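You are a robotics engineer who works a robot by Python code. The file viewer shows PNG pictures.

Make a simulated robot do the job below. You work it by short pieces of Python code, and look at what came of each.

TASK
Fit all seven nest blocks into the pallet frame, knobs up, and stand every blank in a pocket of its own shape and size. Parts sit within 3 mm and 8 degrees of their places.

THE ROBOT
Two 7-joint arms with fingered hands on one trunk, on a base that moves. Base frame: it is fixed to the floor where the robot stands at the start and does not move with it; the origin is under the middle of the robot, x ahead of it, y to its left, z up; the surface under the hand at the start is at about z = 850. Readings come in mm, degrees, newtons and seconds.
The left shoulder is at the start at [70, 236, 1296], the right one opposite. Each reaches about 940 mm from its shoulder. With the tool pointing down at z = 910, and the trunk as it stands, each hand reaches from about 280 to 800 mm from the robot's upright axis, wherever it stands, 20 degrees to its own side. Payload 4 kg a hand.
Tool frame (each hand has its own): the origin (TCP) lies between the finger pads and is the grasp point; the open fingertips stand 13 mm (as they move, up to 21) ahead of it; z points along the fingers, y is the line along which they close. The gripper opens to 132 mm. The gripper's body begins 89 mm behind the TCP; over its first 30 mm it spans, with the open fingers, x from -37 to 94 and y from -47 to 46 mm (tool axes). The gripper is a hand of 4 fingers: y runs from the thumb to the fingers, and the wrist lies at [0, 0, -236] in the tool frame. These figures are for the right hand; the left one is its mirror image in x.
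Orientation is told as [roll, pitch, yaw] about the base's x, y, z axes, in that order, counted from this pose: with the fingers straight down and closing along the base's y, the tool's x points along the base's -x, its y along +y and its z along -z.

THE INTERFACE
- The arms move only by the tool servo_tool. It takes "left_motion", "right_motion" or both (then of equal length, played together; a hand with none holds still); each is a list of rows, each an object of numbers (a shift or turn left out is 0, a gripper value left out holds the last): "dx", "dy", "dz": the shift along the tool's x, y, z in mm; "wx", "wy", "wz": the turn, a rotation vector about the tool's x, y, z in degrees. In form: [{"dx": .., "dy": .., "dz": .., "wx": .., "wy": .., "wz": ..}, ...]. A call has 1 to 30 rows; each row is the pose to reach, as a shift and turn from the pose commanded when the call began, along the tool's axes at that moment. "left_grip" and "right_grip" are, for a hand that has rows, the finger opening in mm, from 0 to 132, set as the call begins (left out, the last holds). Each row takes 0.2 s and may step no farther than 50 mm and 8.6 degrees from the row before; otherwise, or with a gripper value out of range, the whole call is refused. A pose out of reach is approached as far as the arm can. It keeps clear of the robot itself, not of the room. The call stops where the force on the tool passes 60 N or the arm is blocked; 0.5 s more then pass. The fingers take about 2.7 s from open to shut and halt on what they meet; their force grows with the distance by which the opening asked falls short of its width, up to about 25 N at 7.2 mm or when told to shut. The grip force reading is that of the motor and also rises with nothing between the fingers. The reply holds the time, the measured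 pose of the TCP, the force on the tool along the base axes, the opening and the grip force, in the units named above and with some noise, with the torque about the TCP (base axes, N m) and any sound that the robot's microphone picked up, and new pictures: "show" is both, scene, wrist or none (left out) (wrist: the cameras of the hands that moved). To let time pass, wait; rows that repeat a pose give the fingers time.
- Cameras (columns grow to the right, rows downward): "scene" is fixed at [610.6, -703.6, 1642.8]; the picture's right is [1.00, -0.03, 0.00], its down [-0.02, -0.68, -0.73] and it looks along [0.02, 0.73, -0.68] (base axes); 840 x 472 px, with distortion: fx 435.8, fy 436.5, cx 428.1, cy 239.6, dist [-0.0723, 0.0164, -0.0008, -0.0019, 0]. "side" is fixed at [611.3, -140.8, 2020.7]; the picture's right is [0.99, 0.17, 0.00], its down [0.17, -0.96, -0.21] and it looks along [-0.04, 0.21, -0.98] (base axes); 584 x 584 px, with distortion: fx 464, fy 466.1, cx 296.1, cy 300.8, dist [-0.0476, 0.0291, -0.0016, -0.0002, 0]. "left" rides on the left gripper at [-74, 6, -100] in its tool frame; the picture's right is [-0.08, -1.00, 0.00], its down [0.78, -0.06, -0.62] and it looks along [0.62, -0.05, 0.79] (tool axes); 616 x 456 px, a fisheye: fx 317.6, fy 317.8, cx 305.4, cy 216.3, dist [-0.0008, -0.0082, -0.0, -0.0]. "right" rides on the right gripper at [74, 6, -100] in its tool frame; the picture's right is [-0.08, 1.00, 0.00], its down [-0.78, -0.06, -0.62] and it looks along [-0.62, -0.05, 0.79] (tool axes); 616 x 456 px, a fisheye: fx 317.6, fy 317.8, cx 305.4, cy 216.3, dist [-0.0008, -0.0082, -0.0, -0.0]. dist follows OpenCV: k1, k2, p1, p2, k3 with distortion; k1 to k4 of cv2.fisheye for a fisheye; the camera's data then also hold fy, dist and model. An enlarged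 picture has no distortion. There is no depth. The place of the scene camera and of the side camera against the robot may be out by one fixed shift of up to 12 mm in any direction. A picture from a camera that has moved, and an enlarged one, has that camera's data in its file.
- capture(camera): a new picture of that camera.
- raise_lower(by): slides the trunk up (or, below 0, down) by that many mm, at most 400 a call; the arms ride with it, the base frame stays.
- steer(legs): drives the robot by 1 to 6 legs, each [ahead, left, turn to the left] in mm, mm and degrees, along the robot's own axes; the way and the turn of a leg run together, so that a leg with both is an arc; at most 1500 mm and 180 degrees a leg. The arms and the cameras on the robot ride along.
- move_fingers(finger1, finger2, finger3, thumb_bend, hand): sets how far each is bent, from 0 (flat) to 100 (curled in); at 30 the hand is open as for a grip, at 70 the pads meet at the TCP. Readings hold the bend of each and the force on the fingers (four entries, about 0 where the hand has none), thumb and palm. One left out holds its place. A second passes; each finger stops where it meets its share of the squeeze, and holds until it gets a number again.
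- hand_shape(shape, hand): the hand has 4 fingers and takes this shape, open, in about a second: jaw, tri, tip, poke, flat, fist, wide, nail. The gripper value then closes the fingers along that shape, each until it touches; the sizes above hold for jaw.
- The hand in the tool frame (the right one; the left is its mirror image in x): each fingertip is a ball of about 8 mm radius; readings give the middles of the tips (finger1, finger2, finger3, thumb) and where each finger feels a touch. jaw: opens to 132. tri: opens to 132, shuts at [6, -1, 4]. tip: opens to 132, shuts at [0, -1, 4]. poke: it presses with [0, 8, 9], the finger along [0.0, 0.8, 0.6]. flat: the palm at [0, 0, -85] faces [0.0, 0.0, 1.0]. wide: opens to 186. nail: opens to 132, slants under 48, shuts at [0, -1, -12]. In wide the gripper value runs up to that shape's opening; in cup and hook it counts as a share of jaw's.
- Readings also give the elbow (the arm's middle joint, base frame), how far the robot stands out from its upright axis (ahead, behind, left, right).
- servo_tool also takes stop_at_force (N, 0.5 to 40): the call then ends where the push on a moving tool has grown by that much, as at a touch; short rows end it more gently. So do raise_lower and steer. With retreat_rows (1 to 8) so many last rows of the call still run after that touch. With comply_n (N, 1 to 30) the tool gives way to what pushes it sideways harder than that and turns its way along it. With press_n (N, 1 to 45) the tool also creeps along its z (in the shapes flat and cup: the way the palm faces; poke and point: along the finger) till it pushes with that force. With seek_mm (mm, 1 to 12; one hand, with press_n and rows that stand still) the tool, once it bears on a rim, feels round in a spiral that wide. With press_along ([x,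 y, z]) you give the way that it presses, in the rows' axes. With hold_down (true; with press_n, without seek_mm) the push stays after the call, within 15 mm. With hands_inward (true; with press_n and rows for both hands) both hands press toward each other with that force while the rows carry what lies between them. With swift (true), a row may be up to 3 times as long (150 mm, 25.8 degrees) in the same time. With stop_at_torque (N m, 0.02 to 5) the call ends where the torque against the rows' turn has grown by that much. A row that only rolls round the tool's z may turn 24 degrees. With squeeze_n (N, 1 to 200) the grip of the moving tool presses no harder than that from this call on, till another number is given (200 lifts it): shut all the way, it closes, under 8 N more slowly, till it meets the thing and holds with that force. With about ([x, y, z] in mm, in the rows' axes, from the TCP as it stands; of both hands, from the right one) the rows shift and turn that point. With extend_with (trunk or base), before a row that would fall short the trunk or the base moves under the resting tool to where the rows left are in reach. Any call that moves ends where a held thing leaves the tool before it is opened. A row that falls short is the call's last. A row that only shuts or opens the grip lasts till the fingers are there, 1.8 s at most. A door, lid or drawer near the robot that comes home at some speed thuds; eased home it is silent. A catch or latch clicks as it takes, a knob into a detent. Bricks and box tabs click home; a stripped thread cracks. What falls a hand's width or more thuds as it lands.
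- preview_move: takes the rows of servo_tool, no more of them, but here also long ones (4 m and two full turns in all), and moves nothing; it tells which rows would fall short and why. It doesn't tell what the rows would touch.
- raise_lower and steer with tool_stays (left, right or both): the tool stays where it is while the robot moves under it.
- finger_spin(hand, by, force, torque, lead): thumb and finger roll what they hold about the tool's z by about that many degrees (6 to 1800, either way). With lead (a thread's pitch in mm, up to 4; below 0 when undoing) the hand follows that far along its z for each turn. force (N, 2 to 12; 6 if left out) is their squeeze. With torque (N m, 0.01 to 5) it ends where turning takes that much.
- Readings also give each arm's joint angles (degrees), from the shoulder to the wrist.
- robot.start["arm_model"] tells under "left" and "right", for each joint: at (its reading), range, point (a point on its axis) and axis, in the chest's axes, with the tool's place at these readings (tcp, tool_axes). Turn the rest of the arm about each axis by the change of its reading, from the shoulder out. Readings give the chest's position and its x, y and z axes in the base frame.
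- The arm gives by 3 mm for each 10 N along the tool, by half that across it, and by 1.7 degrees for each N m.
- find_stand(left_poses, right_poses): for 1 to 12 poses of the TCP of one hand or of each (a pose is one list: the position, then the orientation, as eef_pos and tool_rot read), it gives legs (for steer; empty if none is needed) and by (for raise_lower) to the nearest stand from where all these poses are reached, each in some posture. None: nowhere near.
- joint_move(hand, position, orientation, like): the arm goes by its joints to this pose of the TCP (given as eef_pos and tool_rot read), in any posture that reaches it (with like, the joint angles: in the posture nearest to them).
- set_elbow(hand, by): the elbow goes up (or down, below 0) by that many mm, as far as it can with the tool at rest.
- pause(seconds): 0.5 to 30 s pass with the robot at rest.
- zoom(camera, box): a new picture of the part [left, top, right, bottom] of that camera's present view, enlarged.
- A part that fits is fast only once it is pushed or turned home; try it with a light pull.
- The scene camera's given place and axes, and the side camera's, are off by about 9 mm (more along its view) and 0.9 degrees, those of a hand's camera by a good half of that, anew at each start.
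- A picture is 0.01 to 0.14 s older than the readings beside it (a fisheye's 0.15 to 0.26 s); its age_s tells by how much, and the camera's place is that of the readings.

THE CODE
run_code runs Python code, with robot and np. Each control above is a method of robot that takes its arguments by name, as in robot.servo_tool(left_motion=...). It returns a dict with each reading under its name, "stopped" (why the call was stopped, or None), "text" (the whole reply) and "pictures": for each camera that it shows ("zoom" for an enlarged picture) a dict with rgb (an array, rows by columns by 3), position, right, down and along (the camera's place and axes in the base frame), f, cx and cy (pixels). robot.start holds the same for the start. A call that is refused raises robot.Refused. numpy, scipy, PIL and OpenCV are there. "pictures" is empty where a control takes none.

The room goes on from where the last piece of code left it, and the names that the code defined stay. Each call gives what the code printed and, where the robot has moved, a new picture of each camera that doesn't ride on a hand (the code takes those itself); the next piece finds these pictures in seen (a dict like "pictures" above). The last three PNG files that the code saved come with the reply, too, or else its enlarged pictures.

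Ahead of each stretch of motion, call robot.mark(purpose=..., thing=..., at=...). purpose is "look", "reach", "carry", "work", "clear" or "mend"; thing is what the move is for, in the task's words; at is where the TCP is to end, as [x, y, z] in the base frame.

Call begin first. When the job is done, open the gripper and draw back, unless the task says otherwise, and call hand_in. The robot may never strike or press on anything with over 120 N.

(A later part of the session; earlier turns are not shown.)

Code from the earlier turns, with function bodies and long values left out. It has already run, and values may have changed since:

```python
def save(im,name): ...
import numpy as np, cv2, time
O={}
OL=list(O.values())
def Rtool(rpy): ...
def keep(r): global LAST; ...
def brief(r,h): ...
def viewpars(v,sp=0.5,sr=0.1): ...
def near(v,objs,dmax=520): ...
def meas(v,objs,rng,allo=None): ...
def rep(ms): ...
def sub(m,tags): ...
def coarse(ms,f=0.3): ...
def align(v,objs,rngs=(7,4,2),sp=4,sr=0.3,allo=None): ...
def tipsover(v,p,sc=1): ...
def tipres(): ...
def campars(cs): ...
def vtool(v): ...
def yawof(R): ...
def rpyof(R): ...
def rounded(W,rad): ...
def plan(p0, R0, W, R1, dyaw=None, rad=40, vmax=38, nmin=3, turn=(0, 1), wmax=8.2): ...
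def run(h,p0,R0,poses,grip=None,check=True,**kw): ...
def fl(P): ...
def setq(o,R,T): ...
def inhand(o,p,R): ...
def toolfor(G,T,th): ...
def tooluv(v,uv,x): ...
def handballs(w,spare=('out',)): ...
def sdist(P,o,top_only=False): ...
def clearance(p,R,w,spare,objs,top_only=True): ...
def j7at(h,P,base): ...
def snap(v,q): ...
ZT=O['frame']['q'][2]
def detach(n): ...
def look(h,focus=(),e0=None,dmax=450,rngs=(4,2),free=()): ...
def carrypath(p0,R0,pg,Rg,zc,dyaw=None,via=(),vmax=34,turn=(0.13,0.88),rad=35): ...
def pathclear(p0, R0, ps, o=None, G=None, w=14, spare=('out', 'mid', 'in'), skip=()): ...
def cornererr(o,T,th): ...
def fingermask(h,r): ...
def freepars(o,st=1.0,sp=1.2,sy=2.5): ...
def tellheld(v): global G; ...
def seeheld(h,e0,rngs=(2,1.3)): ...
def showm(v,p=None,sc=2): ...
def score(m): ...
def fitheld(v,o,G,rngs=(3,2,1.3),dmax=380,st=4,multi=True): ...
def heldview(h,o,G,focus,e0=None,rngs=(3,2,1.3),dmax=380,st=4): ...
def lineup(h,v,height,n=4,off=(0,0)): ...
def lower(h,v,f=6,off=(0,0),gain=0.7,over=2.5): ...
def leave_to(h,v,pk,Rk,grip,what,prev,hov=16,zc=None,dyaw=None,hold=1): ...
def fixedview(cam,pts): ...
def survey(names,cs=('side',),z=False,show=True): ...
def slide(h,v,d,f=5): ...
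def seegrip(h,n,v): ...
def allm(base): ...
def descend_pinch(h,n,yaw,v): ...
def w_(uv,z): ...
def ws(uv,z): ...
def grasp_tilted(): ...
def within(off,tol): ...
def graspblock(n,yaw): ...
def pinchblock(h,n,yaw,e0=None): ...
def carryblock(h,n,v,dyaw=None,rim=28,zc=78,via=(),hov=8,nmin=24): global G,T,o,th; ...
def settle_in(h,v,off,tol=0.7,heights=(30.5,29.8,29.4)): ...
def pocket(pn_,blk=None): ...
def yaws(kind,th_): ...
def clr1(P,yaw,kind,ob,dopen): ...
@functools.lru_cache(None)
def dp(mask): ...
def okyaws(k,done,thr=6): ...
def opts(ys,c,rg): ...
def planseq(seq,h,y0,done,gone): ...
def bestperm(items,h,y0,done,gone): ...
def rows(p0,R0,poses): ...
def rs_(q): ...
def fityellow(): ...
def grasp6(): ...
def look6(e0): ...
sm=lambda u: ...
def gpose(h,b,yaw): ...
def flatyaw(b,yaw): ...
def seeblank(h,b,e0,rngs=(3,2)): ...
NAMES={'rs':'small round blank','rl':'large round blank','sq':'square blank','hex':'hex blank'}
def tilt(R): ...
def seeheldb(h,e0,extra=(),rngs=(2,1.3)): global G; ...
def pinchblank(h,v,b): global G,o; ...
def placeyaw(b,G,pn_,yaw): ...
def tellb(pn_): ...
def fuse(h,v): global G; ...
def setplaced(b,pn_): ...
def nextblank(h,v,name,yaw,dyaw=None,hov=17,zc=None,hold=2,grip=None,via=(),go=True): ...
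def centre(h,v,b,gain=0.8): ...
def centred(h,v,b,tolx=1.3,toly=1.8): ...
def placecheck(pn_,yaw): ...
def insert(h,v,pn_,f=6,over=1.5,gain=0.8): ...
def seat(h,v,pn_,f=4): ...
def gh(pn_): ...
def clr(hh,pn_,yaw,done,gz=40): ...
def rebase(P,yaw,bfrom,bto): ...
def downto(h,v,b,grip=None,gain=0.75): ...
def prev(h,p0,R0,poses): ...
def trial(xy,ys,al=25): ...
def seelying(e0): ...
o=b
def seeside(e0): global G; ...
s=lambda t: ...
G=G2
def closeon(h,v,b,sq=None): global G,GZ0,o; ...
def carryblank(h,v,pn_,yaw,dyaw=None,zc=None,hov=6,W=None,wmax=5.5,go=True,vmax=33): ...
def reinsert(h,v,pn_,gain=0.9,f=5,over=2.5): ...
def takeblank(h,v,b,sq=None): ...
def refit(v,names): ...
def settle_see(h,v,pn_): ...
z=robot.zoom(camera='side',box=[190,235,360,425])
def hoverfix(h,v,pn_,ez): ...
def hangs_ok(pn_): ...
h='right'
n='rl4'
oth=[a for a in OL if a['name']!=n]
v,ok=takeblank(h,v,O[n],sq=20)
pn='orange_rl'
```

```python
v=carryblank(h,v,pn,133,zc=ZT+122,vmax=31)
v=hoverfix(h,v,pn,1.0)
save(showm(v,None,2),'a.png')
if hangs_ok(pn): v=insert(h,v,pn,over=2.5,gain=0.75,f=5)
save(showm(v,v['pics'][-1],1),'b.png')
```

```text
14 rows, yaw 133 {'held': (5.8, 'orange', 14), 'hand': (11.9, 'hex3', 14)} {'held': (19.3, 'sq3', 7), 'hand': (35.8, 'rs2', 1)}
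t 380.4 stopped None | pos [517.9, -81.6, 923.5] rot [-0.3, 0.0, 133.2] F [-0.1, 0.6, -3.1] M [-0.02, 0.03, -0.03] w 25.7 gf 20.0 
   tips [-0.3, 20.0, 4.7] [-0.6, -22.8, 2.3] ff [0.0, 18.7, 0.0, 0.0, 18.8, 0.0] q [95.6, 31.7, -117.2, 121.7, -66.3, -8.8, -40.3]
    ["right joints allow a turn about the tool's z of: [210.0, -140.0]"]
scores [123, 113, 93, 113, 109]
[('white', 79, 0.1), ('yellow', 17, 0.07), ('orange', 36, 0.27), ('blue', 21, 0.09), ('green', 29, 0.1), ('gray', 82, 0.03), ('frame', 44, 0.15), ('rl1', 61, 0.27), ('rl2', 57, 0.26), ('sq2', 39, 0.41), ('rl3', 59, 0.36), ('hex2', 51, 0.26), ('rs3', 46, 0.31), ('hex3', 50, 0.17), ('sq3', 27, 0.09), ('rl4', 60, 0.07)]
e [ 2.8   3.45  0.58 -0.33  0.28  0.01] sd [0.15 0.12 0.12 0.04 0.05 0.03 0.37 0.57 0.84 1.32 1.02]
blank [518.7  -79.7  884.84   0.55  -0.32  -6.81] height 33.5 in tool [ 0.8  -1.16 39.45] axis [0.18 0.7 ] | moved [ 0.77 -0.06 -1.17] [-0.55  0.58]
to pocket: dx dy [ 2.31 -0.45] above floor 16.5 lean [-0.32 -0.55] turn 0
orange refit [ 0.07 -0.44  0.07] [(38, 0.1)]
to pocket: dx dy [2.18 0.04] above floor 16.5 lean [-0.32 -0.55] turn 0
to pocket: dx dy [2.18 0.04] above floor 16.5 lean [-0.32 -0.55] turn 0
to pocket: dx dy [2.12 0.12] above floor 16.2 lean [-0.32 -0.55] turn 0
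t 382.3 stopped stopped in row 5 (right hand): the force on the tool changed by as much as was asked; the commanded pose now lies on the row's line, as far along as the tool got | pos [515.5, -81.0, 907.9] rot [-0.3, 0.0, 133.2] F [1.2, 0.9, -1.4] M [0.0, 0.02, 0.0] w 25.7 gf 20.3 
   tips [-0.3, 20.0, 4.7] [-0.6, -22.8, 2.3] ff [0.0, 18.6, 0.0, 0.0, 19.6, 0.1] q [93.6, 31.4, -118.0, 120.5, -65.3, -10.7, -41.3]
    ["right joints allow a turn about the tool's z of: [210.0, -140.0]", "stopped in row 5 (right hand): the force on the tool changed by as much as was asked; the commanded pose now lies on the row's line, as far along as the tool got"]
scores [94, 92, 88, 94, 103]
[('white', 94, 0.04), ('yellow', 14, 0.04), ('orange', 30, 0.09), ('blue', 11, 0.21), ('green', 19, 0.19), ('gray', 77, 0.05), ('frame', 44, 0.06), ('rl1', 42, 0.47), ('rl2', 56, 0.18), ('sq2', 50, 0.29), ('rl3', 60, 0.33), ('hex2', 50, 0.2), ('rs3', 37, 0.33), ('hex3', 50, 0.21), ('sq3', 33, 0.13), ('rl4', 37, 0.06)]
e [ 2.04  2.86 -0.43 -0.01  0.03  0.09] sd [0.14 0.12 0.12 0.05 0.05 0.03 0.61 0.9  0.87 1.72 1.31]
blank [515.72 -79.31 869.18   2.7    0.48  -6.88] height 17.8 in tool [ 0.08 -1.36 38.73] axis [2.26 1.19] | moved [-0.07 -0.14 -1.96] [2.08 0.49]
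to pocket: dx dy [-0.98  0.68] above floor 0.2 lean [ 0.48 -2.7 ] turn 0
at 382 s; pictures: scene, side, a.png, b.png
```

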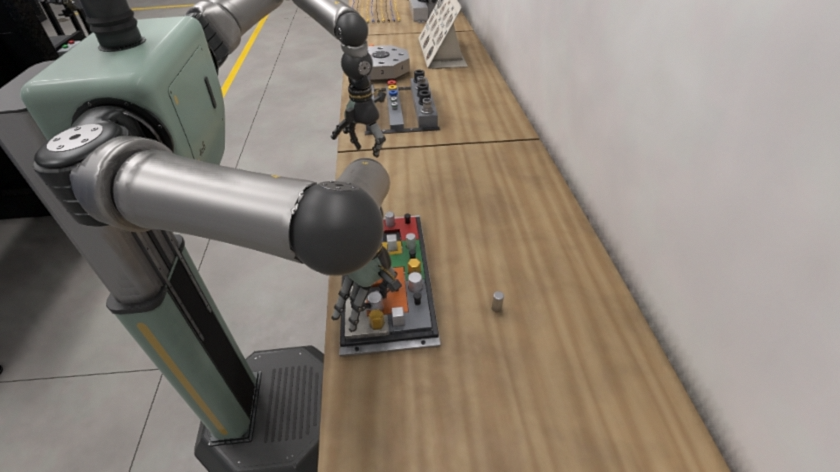

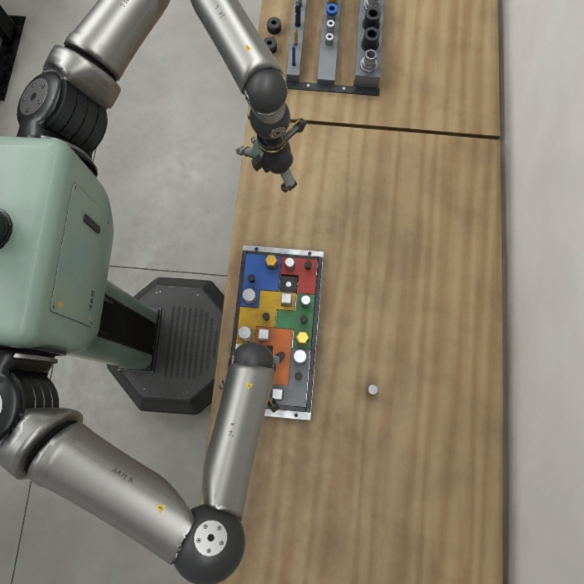

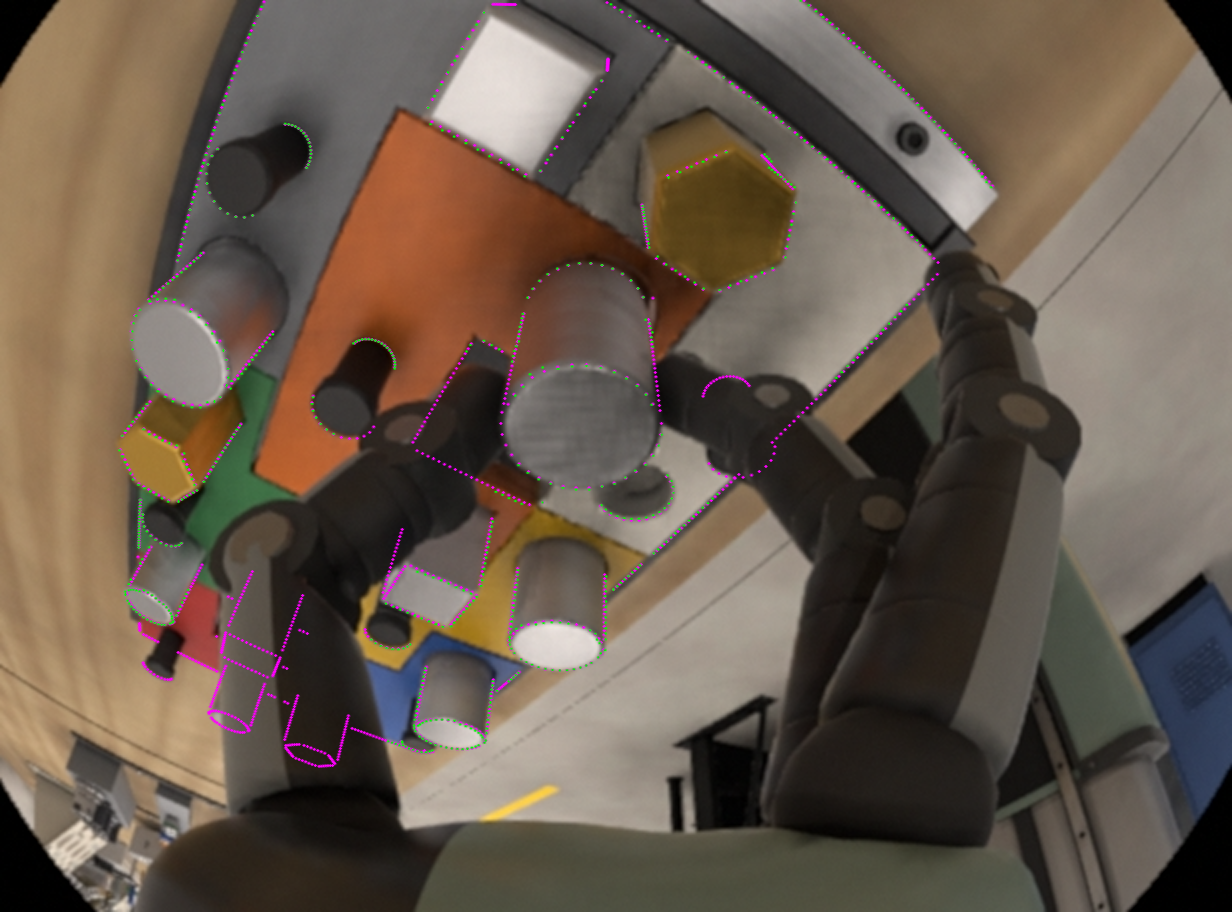

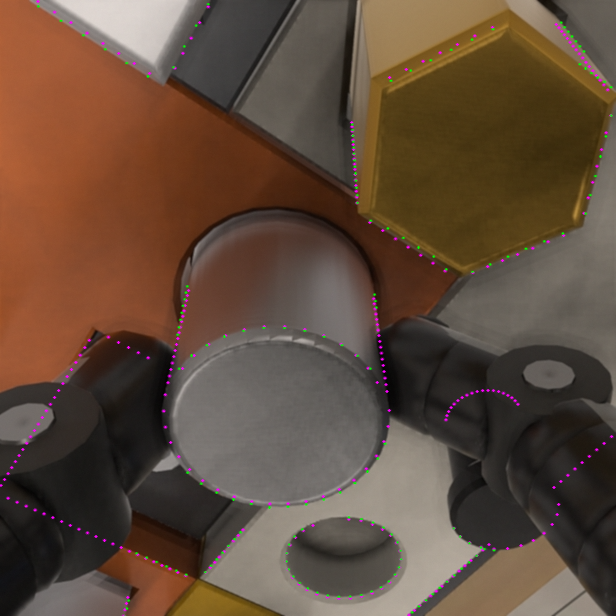

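```python
setplaced(o,pn)
n='rs2'
for y in (100,105,110,115,120,125): print(y,clr('right','white_rs',y,[],gz=41),clr('right','white_rs',y,[],gz=39))
GZ=41.0
v=nextblank(h,v,n,118,zc=ZT+108,grip=44)
v,ok=takeblank(h,v,O[n],sq=19)
pn='white_rs'
if ok:
    for y in (105,110,115,120): placecheck(pn,y)
save(showm(v,None,2),'a.png')
```

```text
100 (20.3, 'sq2') (20.0, 'sq2')
105 (17.5, 'sq2') (17.1, 'sq2')
110 (14.7, 'sq2') (14.2, 'sq2')
115 (12.1, 'sq2') (11.4, 'sq2')
120 (9.6, 'sq2') (8.8, 'sq2')
125 (7.3, 'sq2') (6.4, 'sq2')
14 rows {'held': (99, None), 'hand': (4.1, 'rl4', 1)} (4.1, 'rl4')
t 387.4 stopped None | pos [787.0, -73.3, 911.4] rot [0.2, 0.4, 117.9] F [-0.1, 0.2, 0.2] M [0.02, 0.01, 0.01] w 42.7 gf 0.0 
   tips [0.6, 30.6, 5.4] [0.0, -32.1, 3.9] ff [0.0, 0.1, 0.0, 0.0, 0.0, 0.0] q [90.1, 9.2, -120.9, 49.3, -65.7, 19.4, -67.7]
    ["right joints allow a turn about the tool's z of: [260.0, -120.0]"]
[('green', 14, 0.29), ('red', 29, 0.41), ('frame', 42, 0.18), ('rs2', 77, 0.23), ('rl4', 30, 0.63), ('sq3', 36, 0.39)]
e [ 1.7   1.08 -0.63  0.   -0.06 -0.03]
rs2 [787.65 -73.2  851.35   0.     0.     0.  ] in tool [ 1.46 -2.56 60.79] yaw 117.7 flat yaw 117.7
{'held': (99, None), 'hand': (6.2, 'rs2', 2)}
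t 388.6 stopped None | pos [787.8, -73.7, 889.2] rot [0.1, -0.2, 117.9] F [0.1, -0.3, -0.5] M [0.01, 0.02, 0.01] w 42.7 gf 0.0 
   tips [0.6, 30.6, 5.4] [0.0, -32.1, 3.9] ff [0.0, 0.0, 0.0, 0.0, 0.0, 0.0] q [87.7, 8.1, -121.9, 45.8, -63.8, 20.1, -69.0]
    ["right joints allow a turn about the tool's z of: [270.0, -120.0]"]
[('white', 8, 0.12), ('frame', 24, 0.09), ('rs2', 80, 0.12), ('rl4', 29, 0.23), ('sq3', 16, 0.35)]
e [-0.39  3.06  1.41  0.03  0.02 -0.07]
rs2 [787.95 -73.02 851.35   0.     0.     0.  ] in tool [-0.25 -1.48 39.84] yaw 117.8 flat yaw 117.8
t 390.3 stopped None | pos [787.9, -73.9, 888.8] rot [0.1, -0.1, 117.9] F [1.0, 0.0, 0.5] M [-0.04, 0.01, -0.04] w 19.2 gf 19.2 
   tips [-0.4, 15.5, 4.7] [0.2, -18.9, 2.9] ff [0.0, 17.2, 0.0, 0.0, 16.9, 0.1] q [87.6, 8.1, -121.9, 45.8, -63.8, 20.1, -69.0]
    ["right joints allow a turn about the tool's z of: [270.0, -120.0]"]
[None, [-1.4, 10.9, 4.5], None, [-1.1, -12.6, 3.3]] [[23.0, 93.2, -5.1], [-0.4, 15.5, 4.7], [-22.6, 93.5, -5.5], [0.2, -18.9, 2.9]]
scores [75, 70, 74, 69, 68]
[('white', 9, 0.16), ('frame', 30, 0.2), ('rl4', 33, 0.32), ('sq3', 16, 0.43), ('rs2', 50, 0.1)]
e [ 0.89  2.37  0.88  0.01  0.02 -0.05] sd [1.11 0.45 0.66 0.1  0.09 0.09 1.12 1.03 1.55 1.65 0.93]
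blank [788.58 -72.69 850.84  -0.9    0.12   0.01] height -0.5 in tool [-1.63 -1.54 39.45] axis [-0.85 -0.44] | moved [-1.37 -0.07 -0.39] [-0.69 -0.5 ]
GZ0 39.9 ok True
at place [465.8 -39.5 907.2] 105 [(20.7, 'sq2'), (19.1, 'sq2'), (18.6, 'sq2')]
at place [466.  -39.6 907.2] 110 [(18.5, 'sq2'), (16.2, 'sq2'), (15.5, 'sq2')]
at place [466.2 -39.7 907.2] 115 [(16.3, 'sq2'), (13.4, 'sq2'), (12.4, 'sq2')]
at place [466.4 -39.7 907.2] 120 [(14.1, 'sq2'), (10.7, 'sq2'), (9.5, 'sq2')]
at 390 s; pictures: scene, side, a.png
```

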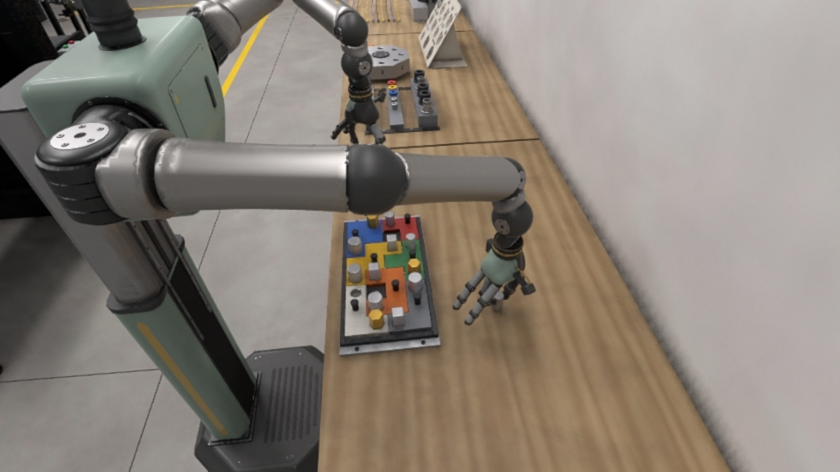

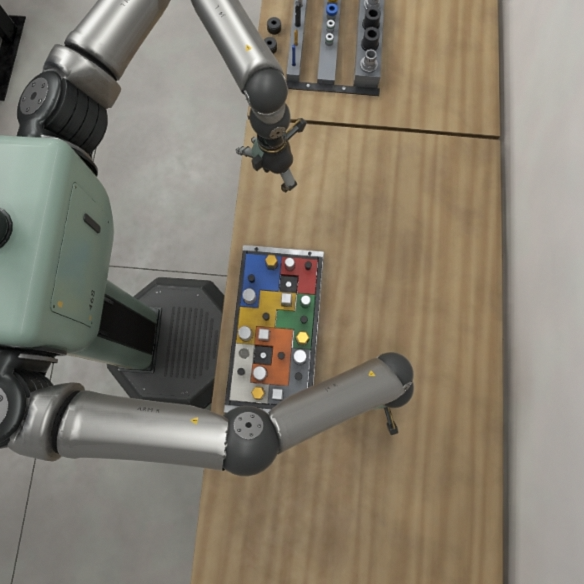

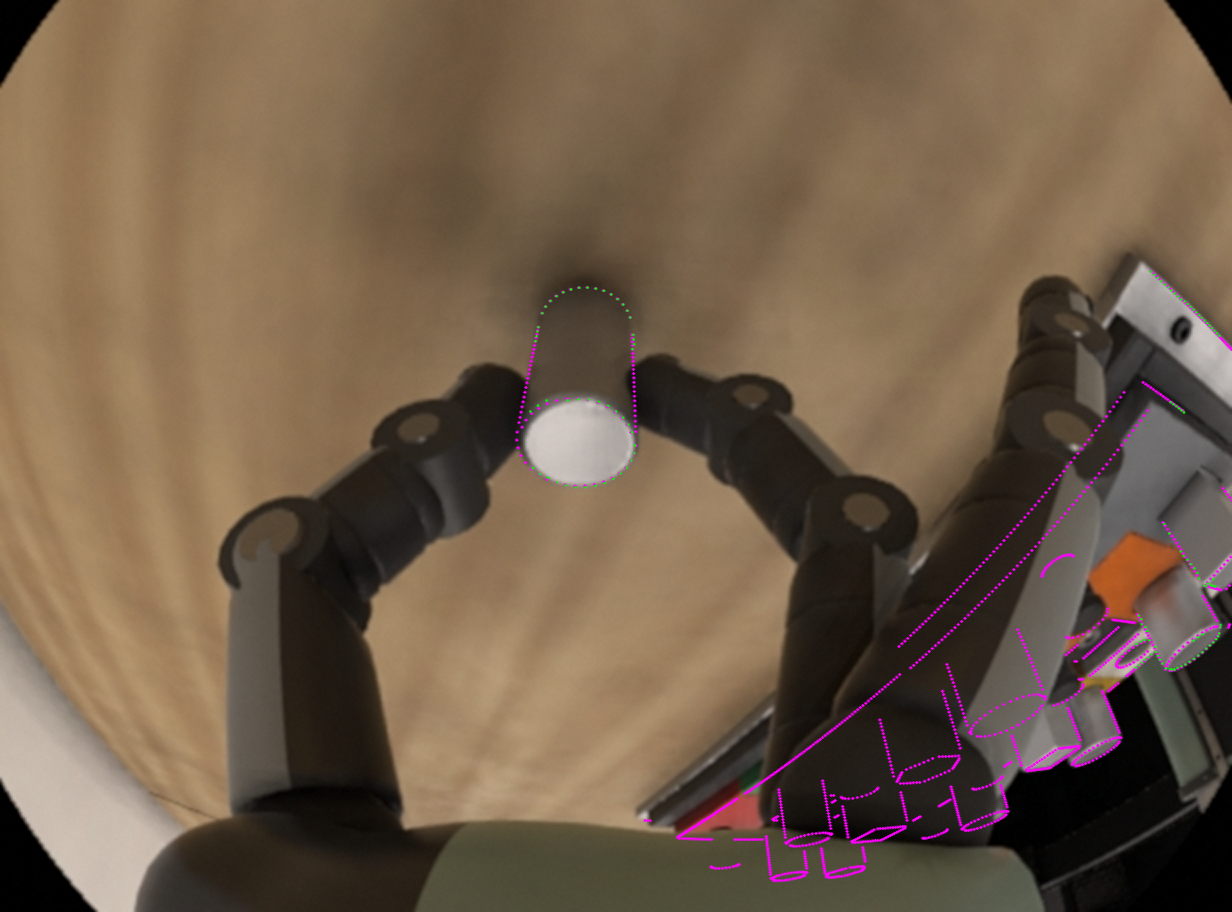

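```python
im0=v['pics'][-1]['rgb']; g_before=G[1].copy()
r=keep(robot.pause(seconds=0.8)); brief(r,h); print(r['right_touch'],r['right_fingertips'])
v=seeheldb(h,v['e']); fuse(h,v); print(g_before,G[1])
save(np.hstack([im0,v['pics'][-1]['rgb']]),'b.png'); save(showm(v,None,2),'a.png')
```

```text
t 391.1 stopped None | pos [787.9, -73.7, 888.9] rot [0.1, -0.1, 117.9] F [-0.8, 0.2, 0.4] M [0.0, -0.01, -0.02] w 18.9 gf 19.1 
   tips [-0.4, 15.5, 4.7] [0.2, -18.9, 2.9] ff [0.1, 17.4, 0.1, 0.1, 17.1, 0.0] q [87.6, 8.1, -121.9, 45.8, -63.8, 20.0, -69.0]
[None, [-0.7, 10.9, 5.3], None, [-0.7, -12.8, 2.5]] [[22.8, 79.1, 2.6], [-0.4, 15.5, 4.7], [-23.3, 78.8, 3.1], [0.2, -18.9, 2.9]]
scores [77, 74, 76, 70, 67]
[('white', 9, 0.19), ('frame', 26, 0.22), ('rl4', 36, 0.44), ('sq3', 13, 0.32), ('rs2', 54, 0.15)]
e [ 0.95  2.41  0.82  0.01  0.01 -0.05] sd [1.15 0.46 0.69 0.1  0.09 0.09 1.15 1.   1.56 1.67 0.94]
blank [788.7  -72.21 850.27  -1.2   -0.34   0.05] height -1.1 in tool [-1.85 -1.59 39.96] axis [-1.33 -0.19] | moved [-0.01 -0.03  0.12] [-0.48  0.24]
[-1.84 -1.57 39.84] [-1.84 -1.59 39.95]
at 391 s; pictures: scene, side, b.png, a.png
```

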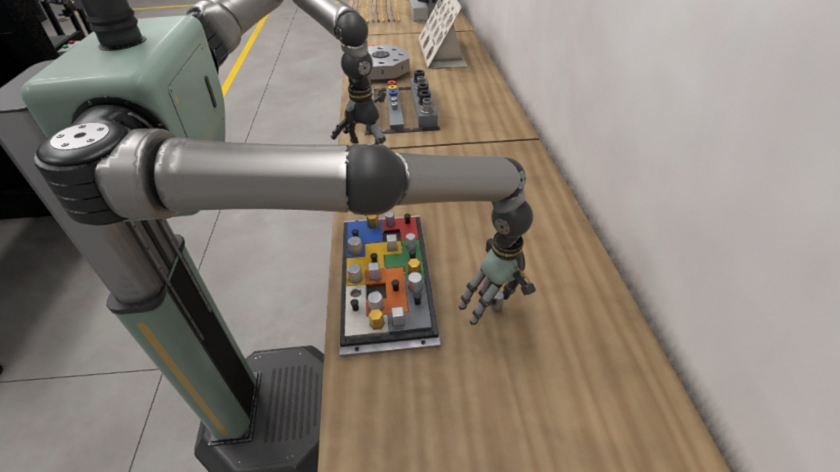

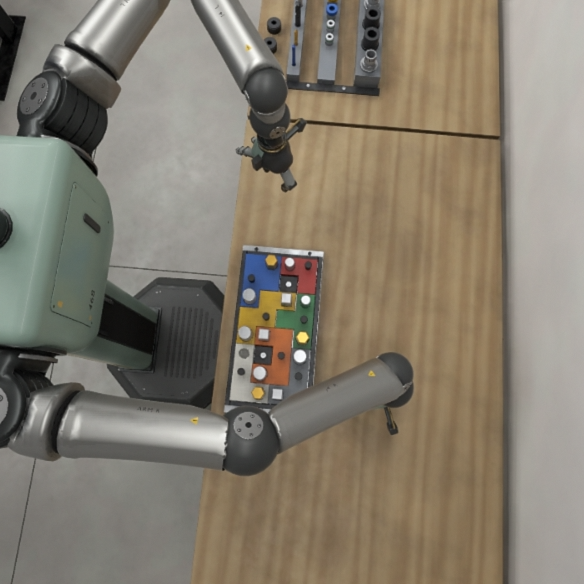

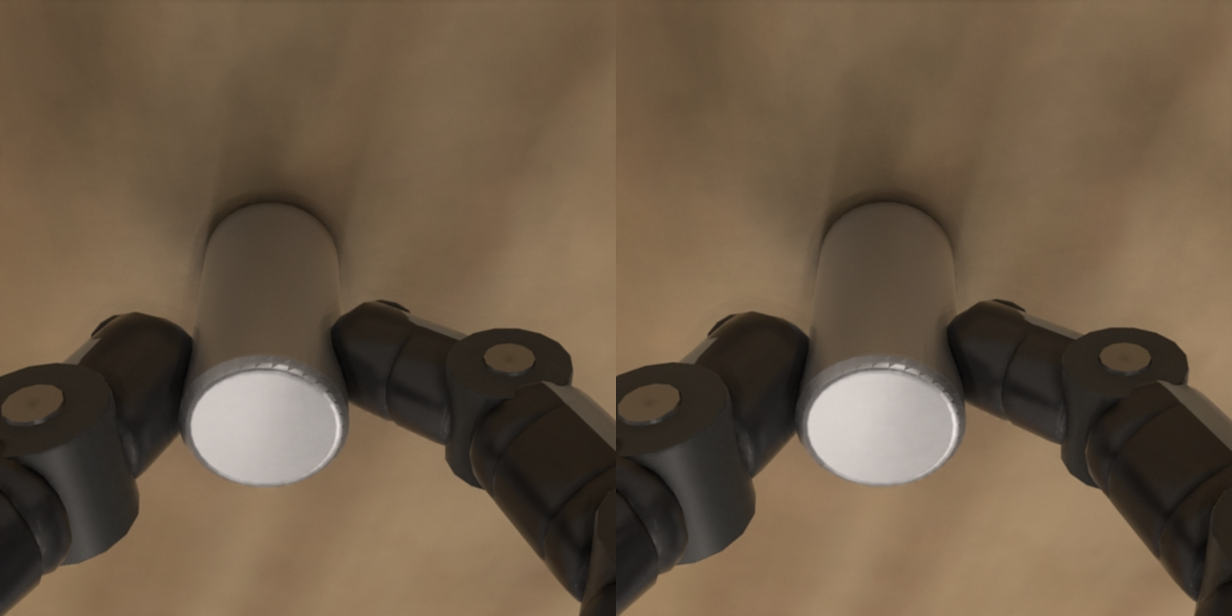

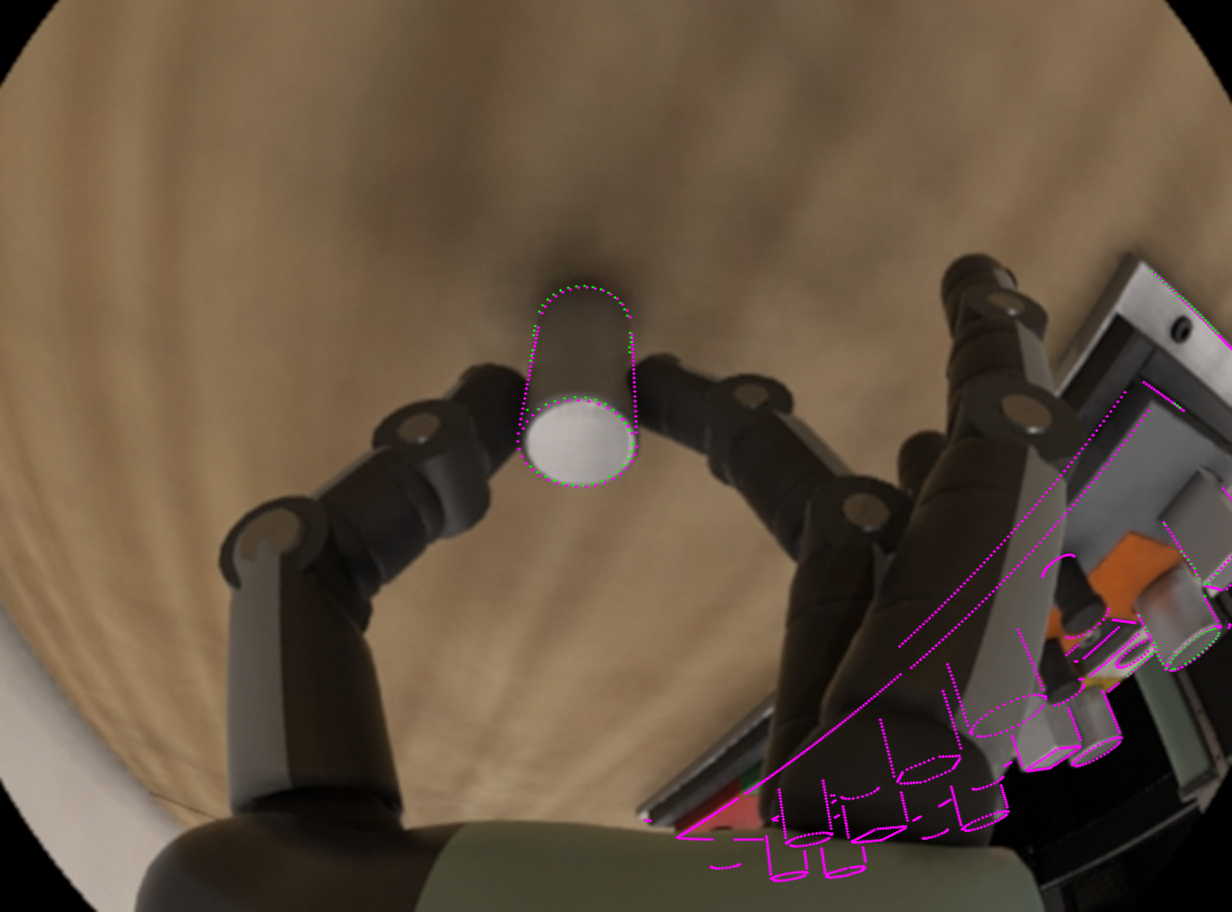

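```python
v=carryblank(h,v,pn,110,zc=ZT+121,W=[(0,ZT+75),(0.33,ZT+121)],vmax=30)
v=hoverfix(h,v,pn,0.8)
save(showm(v,None,2),'a.png')
if hangs_ok(pn): v=insert(h,v,pn,over=2.5,gain=0.75,f=5)
save(showm(v,v['pics'][-1],1),'b.png')
```

```text
18 rows, yaw 110 {'held': (5.7, 'white', 18), 'hand': (22.2, 'rl2', 18)} {'held': (18.3, 'rl3', 8), 'hand': (45.9, 'gray', 4)}
t 395.6 stopped None | pos [466.2, -42.4, 923.3] rot [0.1, 0.1, 110.4] F [-0.5, -0.1, -2.0] M [-0.02, -0.02, -0.03] w 18.6 gf 19.3 
   tips [-0.4, 15.5, 4.7] [0.2, -18.9, 2.9] ff [0.0, 17.1, 0.0, 0.0, 17.0, 0.1] q [93.2, 23.6, -114.7, 126.3, -69.2, -11.3, -4.3]
    ["right joints allow a turn about the tool's z of: [180.0, -170.0]"]
scores [77, 76, 76, 76, 70]
[('white', 84, 0.03), ('yellow', 16, 0.11), ('orange', 64, 0.15), ('blue', 64, 0.09), ('green', 35, 0.16), ('gray', 45, 0.11), ('rl1', 55, 0.29), ('rl2', 33, 0.36), ('hex1', 38, 0.41), ('rl3', 58, 0.28), ('rl4', 60, 0.26), ('hex2', 62, 0.18), ('rs3', 9, 0.22), ('hex3', 23, 0.41), ('sq3', 26, 0.34), ('rs2', 51, 0.15)]
e [1.77 1.18 0.53 0.04 0.   0.06] sd [0.17 0.12 0.16 0.04 0.06 0.02 0.39 0.94 1.38 1.7  0.83]
blank [465.06 -39.29 883.9   -2.73  -0.82  -7.54] height 32.5 in tool [-2.17 -1.7  40.7 ] axis [-2.71 -0.01] | moved [-0.33 -0.11  0.75] [-1.38  0.18]
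to pocket: dx dy [-1.71 -2.25] above floor 17.2 lean [-0.82  2.73] turn 0
white refit [ 0.05 -0.19 -0.05] [(85, 0.09)]
to pocket: dx dy [-1.79 -2.06] above floor 17.2 lean [-0.82  2.73] turn 0
to pocket: dx dy [-1.79 -2.06] above floor 17.2 lean [-0.82  2.73] turn 0
to pocket: dx dy [-1.78 -2.13] above floor 17.3 lean [-0.82  2.73] turn 0
t 397.0 stopped stopped in row 5 (right hand): the force on the tool changed by as much as was asked; the commanded pose now lies on the row's line, as far along as the tool got | pos [468.3, -40.9, 917.6] rot [-0.5, -1.4, 110.3] F [-0.9, -0.8, -1.2] M [0.04, 0.03, 0.0] w 18.2 gf 18.7 
   tips [-0.4, 15.5, 4.7] [0.2, -18.9, 2.9] ff [0.0, 17.8, 0.0, 0.1, 17.5, 0.0] q [92.2, 25.3, -114.9, 125.8, -67.5, -12.6, -6.8]
    ["right joints allow a turn about the tool's z of: [180.0, -170.0]", "stopped in row 5 (right hand): the force on the tool changed by as much as was asked; the commanded pose now lies on the row's line, as far along as the tool got"]
scores [83, 77, 65, 86, 73]
[('white', 82, 0.24), ('yellow', 15, 0.13), ('orange', 62, 0.22), ('blue', 63, 0.14), ('green', 38, 0.23), ('gray', 43, 0.13), ('rl1', 54, 0.23), ('rl2', 39, 0.3), ('hex1', 46, 0.19), ('rl3', 58, 0.21), ('rl4', 58, 0.33), ('hex2', 61, 0.15), ('rs3', 10, 0.19), ('hex3', 18, 0.37), ('sq3', 23, 0.17), ('rs2', 40, 0.11)]
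e [ 1.99  1.65  1.89 -0.08  0.04 -0.06] sd [0.17 0.12 0.16 0.05 0.06 0.02 0.33 1.31 1.23 2.17 0.76]
blank [468.67 -37.82 877.88  -3.04  -2.3   -7.59] height 26.5 in tool [-0.74 -1.44 40.59] axis [-5.11  0.74] | moved [1.03 0.22 0.61] [-2.4   0.75]
to pocket: dx dy [ 1.8  -0.56] above floor 11.0 lean [-2.3   3.04] turn 0
at 397 s; pictures: scene, side, a.png, b.png
```

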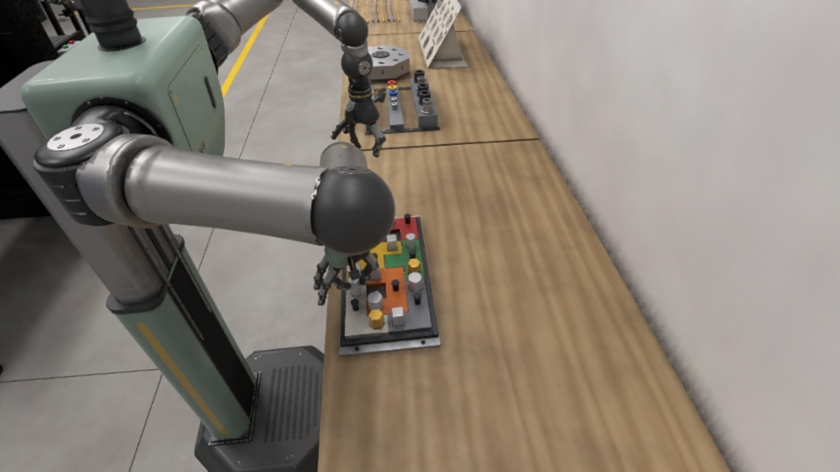

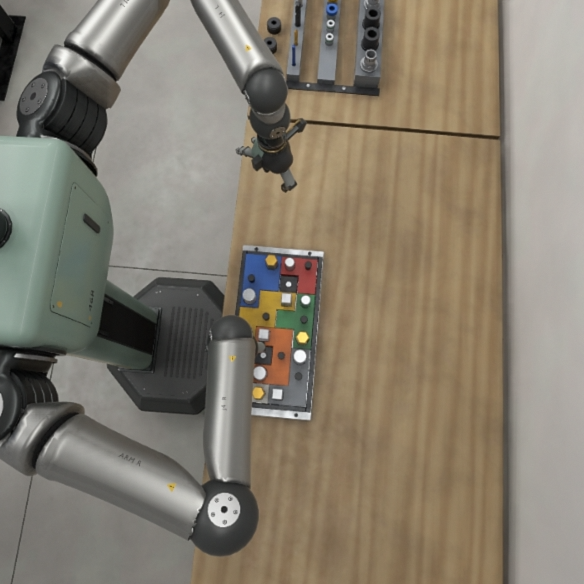

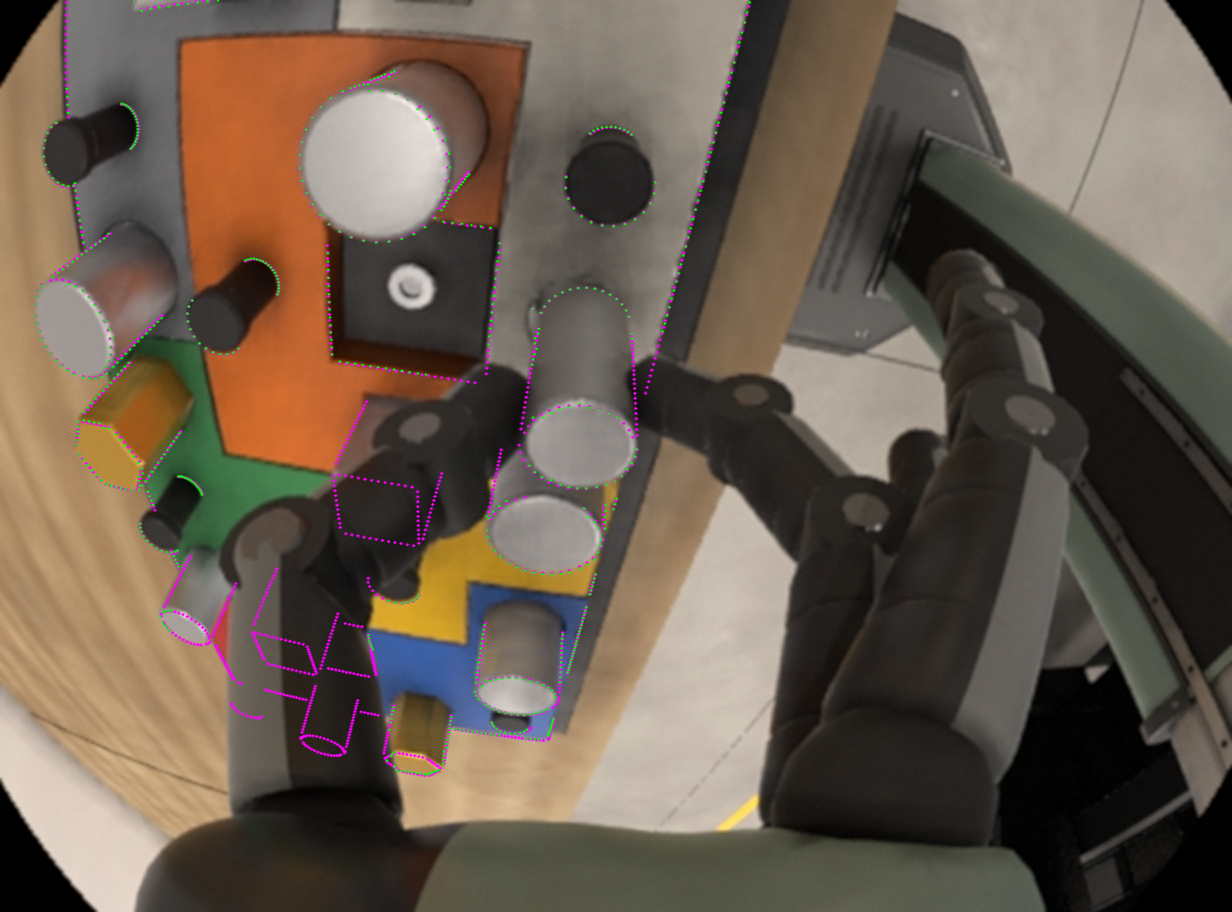

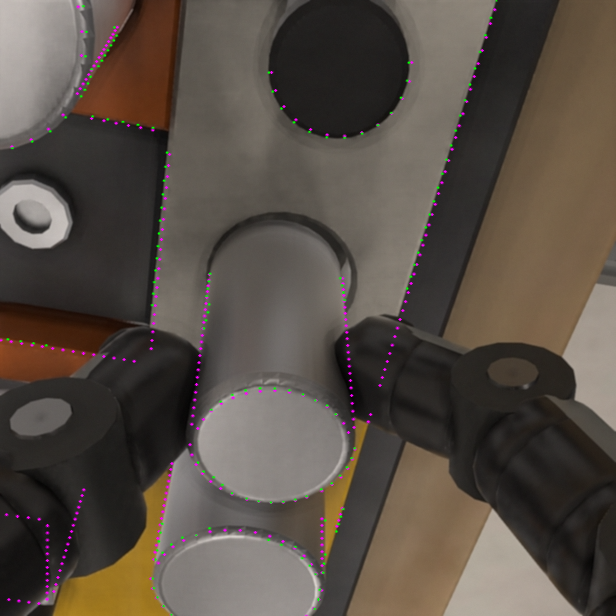

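```python
p0,R0=vtool(v); dd=R0[:,1]*1.35; dd[2]=0
ps=[(p0+dd*0.8+[0,0,0.2],R0),(p0+dd-[0,0,0.5],R0)]+[(p0+dd-[0,0,z],R0) for z in (3.5,7,10.5,13.8)]
robot.mark(purpose='carry',thing=NAMES['rs'],at=fl(p0+dd-[0,0,11.5]))
run(h,p0,R0,ps,check=False,stop_at_force=5)
G=(np.diag([1.,-1,-1]),np.array([-2.0,-1.6,39.9]))
v=seeheldb(h,v['e']); fuse(h,v); tellb(pn)
save(showm(v,None,2),'a.png'); save(showm(v,v['pics'][-1],1),'b.png')
```

```text
t 399.0 stopped stopped in row 6 (right hand): the force on the tool changed by as much as was asked; the commanded pose now lies on the row's line, as far along as the tool got | pos [468.1, -42.0, 906.2] rot [-0.5, -1.5, 110.3] F [0.9, 1.4, 0.3] M [-0.03, 0.01, -0.01] w 18.2 gf 19.2 
   tips [-0.4, 15.5, 4.7] [0.2, -18.9, 2.9] ff [0.0, 17.5, 0.0, 0.0, 17.8, 0.0] q [90.7, 25.2, -115.7, 124.9, -66.8, -14.1, -7.9]
    ["right joints allow a turn about the tool's z of: [180.0, -170.0]", "stopped in row 6 (right hand): the force on the tool changed by as much as was asked; the commanded pose now lies on the row's line, as far along as the tool got"]
scores [63, 61, 59, 68, 61]
[('white', 77, 0.19), ('yellow', 20, 0.19), ('orange', 55, 0.18), ('blue', 42, 0.15), ('green', 38, 0.2), ('gray', 23, 0.19), ('rl1', 54, 0.23), ('rl2', 54, 0.29), ('hex1', 40, 0.43), ('sq2', 8, 0.28), ('rl3', 46, 0.15), ('rl4', 59, 0.28), ('hex2', 56, 0.23), ('rs3', 9, 0.2), ('hex3', 24, 0.21), ('sq3', 18, 0.22), ('rs2', 31, 0.1)]
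e [ 1.61  3.8   0.67 -0.02 -0.   -0.  ] sd [0.16 0.11 0.15 0.05 0.06 0.03 0.63 1.9  1.51 2.32 1.27]
blank [468.08 -38.61 866.86  -2.05  -2.54 -69.8 ] height 15.5 in tool [-0.84 -1.87 39.87] axis [-4.25  1.32] | moved [ 1.16 -0.27 -0.03] [-4.25  1.32]
to pocket: dx dy [ 1.13 -1.03] above floor -0.5 lean [-2.54  2.05] turn 0
at 399 s; pictures: scene, side, a.png, b.png
```

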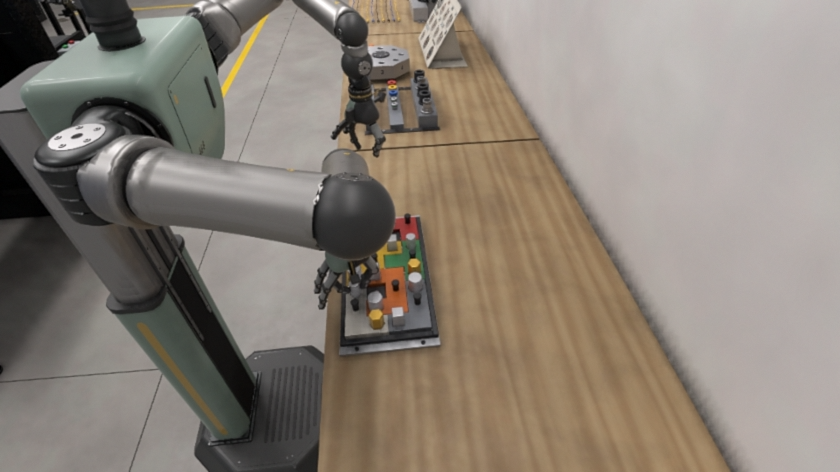

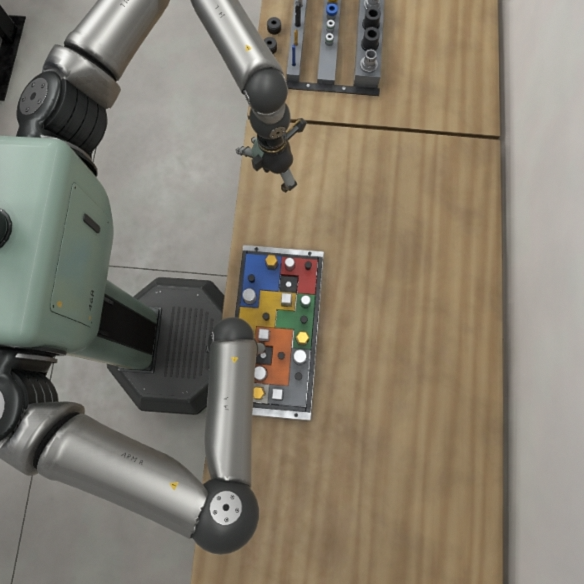

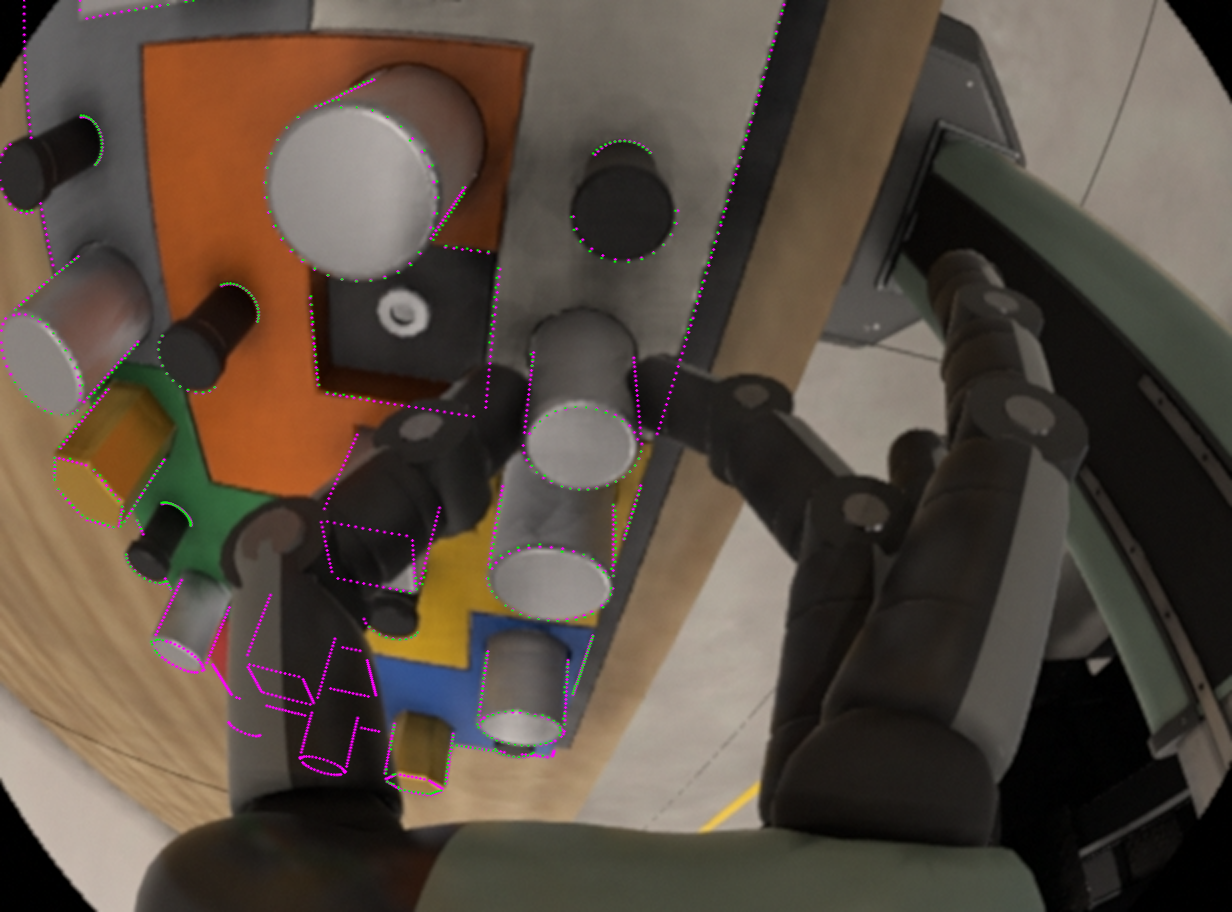

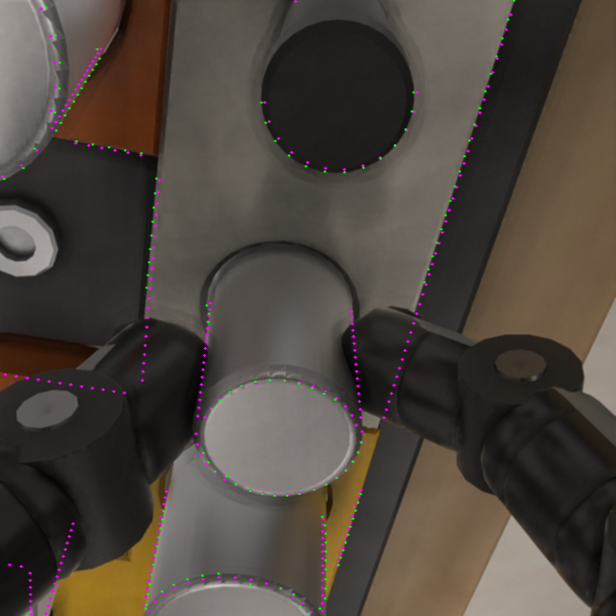

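```python
setplaced(o,pn)
p0,R0=vtool(v); pP=np.array([370,-330,ZT+165]); Rp=Rtool([0,0,110])
ps=[(p0,R0)]*2+plan(p0,R0,[np.r_[p0[:2],ZT+120],pP],Rp,rad=35,vmax=42,turn=(0.2,1))
c=pathclear(p0,R0,ps[2:],w=42,spare=('out',)); c0=clearance(p0,R0,42,('in','mid','out'),OL); print(len(ps),c,c0)
assert c['hand'][0]>4 and c0[0]>4
robot.mark(purpose='clear',thing='small round blank',at=fl(pP))
run('right',p0,R0,ps,grip=42)
z=robot.zoom(camera='scene',box=[305,195,475,365]); save(z['pictures']['zoom']['rgb'],'z1.png')
z=robot.zoom(camera='side',box=[185,235,365,425]); save(z['pictures']['zoom']['rgb'],'z2.png')
```

```text
14 {'held': (99, None), 'hand': (7.7, 'rs2', 1)} (7.7, 'rs2')
Traceback (most recent call last):
  File "code152", line 7, in <module>
    run('right',p0,R0,ps,grip=42)
    ~~~^^^^^^^^^^^^^^^^^^^^^^^^^^
RuntimeError: right hand would fall short: row 8, 9, 10, 11, 12, 13, 14 (row 8: joint 4, 5 at its end (1 is at the shoulder); short by 24.0 mm and 0.0 degrees; the last pose is in reach with the trunk moved by 100.0 mm; with extend_with the robot looks for a place from which the rows are in reach)
right fingertips at the last pose, as now bent (base frame): [[304.0, -379.0, 1012.0], [356.0, -336.0, 1010.0], [289.0, -336.0, 1011.0], [388.0, -324.0, 1012.0]]
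at 399 s; pictures: scene, side
```

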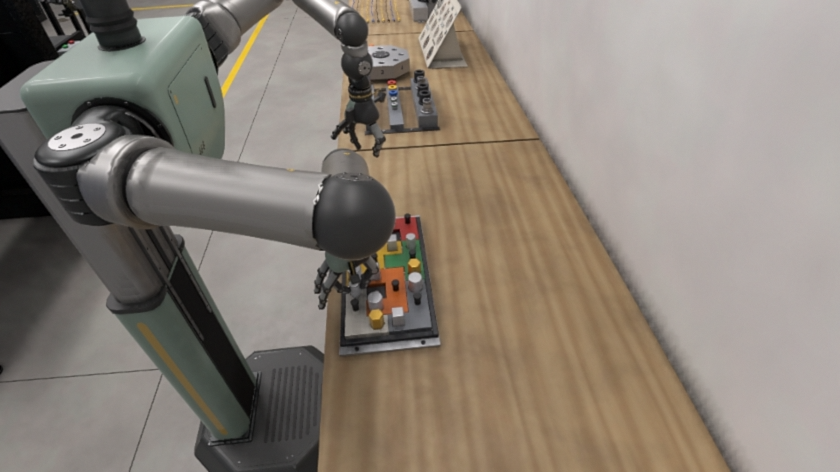

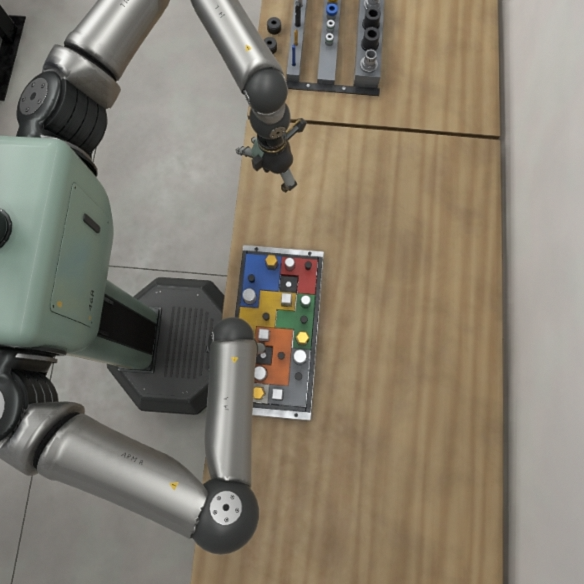

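```python
for pP in (np.array([490,-420,ZT+125]),np.array([520,-420,ZT+120]),np.array([560,-400,ZT+120])):
    Rp=Rtool([0,0,100])
    ps=[(p0,R0)]*2+plan(p0,R0,[np.r_[p0[:2],ZT+112],pP],Rp,rad=30,vmax=42,turn=(0.2,1))
    t=prev('right',p0,R0,ps).split('\n')[0]; print(pP,t[:160])
    if t.startswith('every'): break
else: raise RuntimeError('none')
c=pathclear(p0,R0,ps[2:],w=42,spare=('out',)); print(len(ps),c); assert c['hand'][0]>4
robot.mark(purpose='clear',thing='small round blank',at=fl(pP))
run('right',p0,R0,ps,grip=42)
z=robot.zoom(camera='scene',box=[305,195,475,365]); save(z['pictures']['zoom']['rgb'],'z1.png')
z=robot.zoom(camera='side',box=[185,235,365,425]); save(z['pictures']['zoom']['rgb'],'z2.png')
```

```text
[ 490.   -420.    976.35] every row is in reach
16 {'held': (99, None), 'hand': (7.7, 'rs2', 1)}
t 404.3 stopped None | pos [490.5, -420.2, 974.7] rot [0.3, -0.1, 100.3] F [0.3, -0.5, 0.2] M [-0.01, -0.01, 0.01] w 42.9 gf 0.0 
   tips [0.1, 29.5, 5.4] [-0.5, -30.6, 2.1] ff [0.0, 0.1, 0.0, 0.0, 0.1, 0.0] q [104.5, 92.7, -113.0, 121.4, -83.2, -4.8, -65.9]
    ["right joints allow a turn about the tool's z of: [230.0, -100.0]"]
at 404 s; pictures: scene, side, z1.png, z2.png
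```

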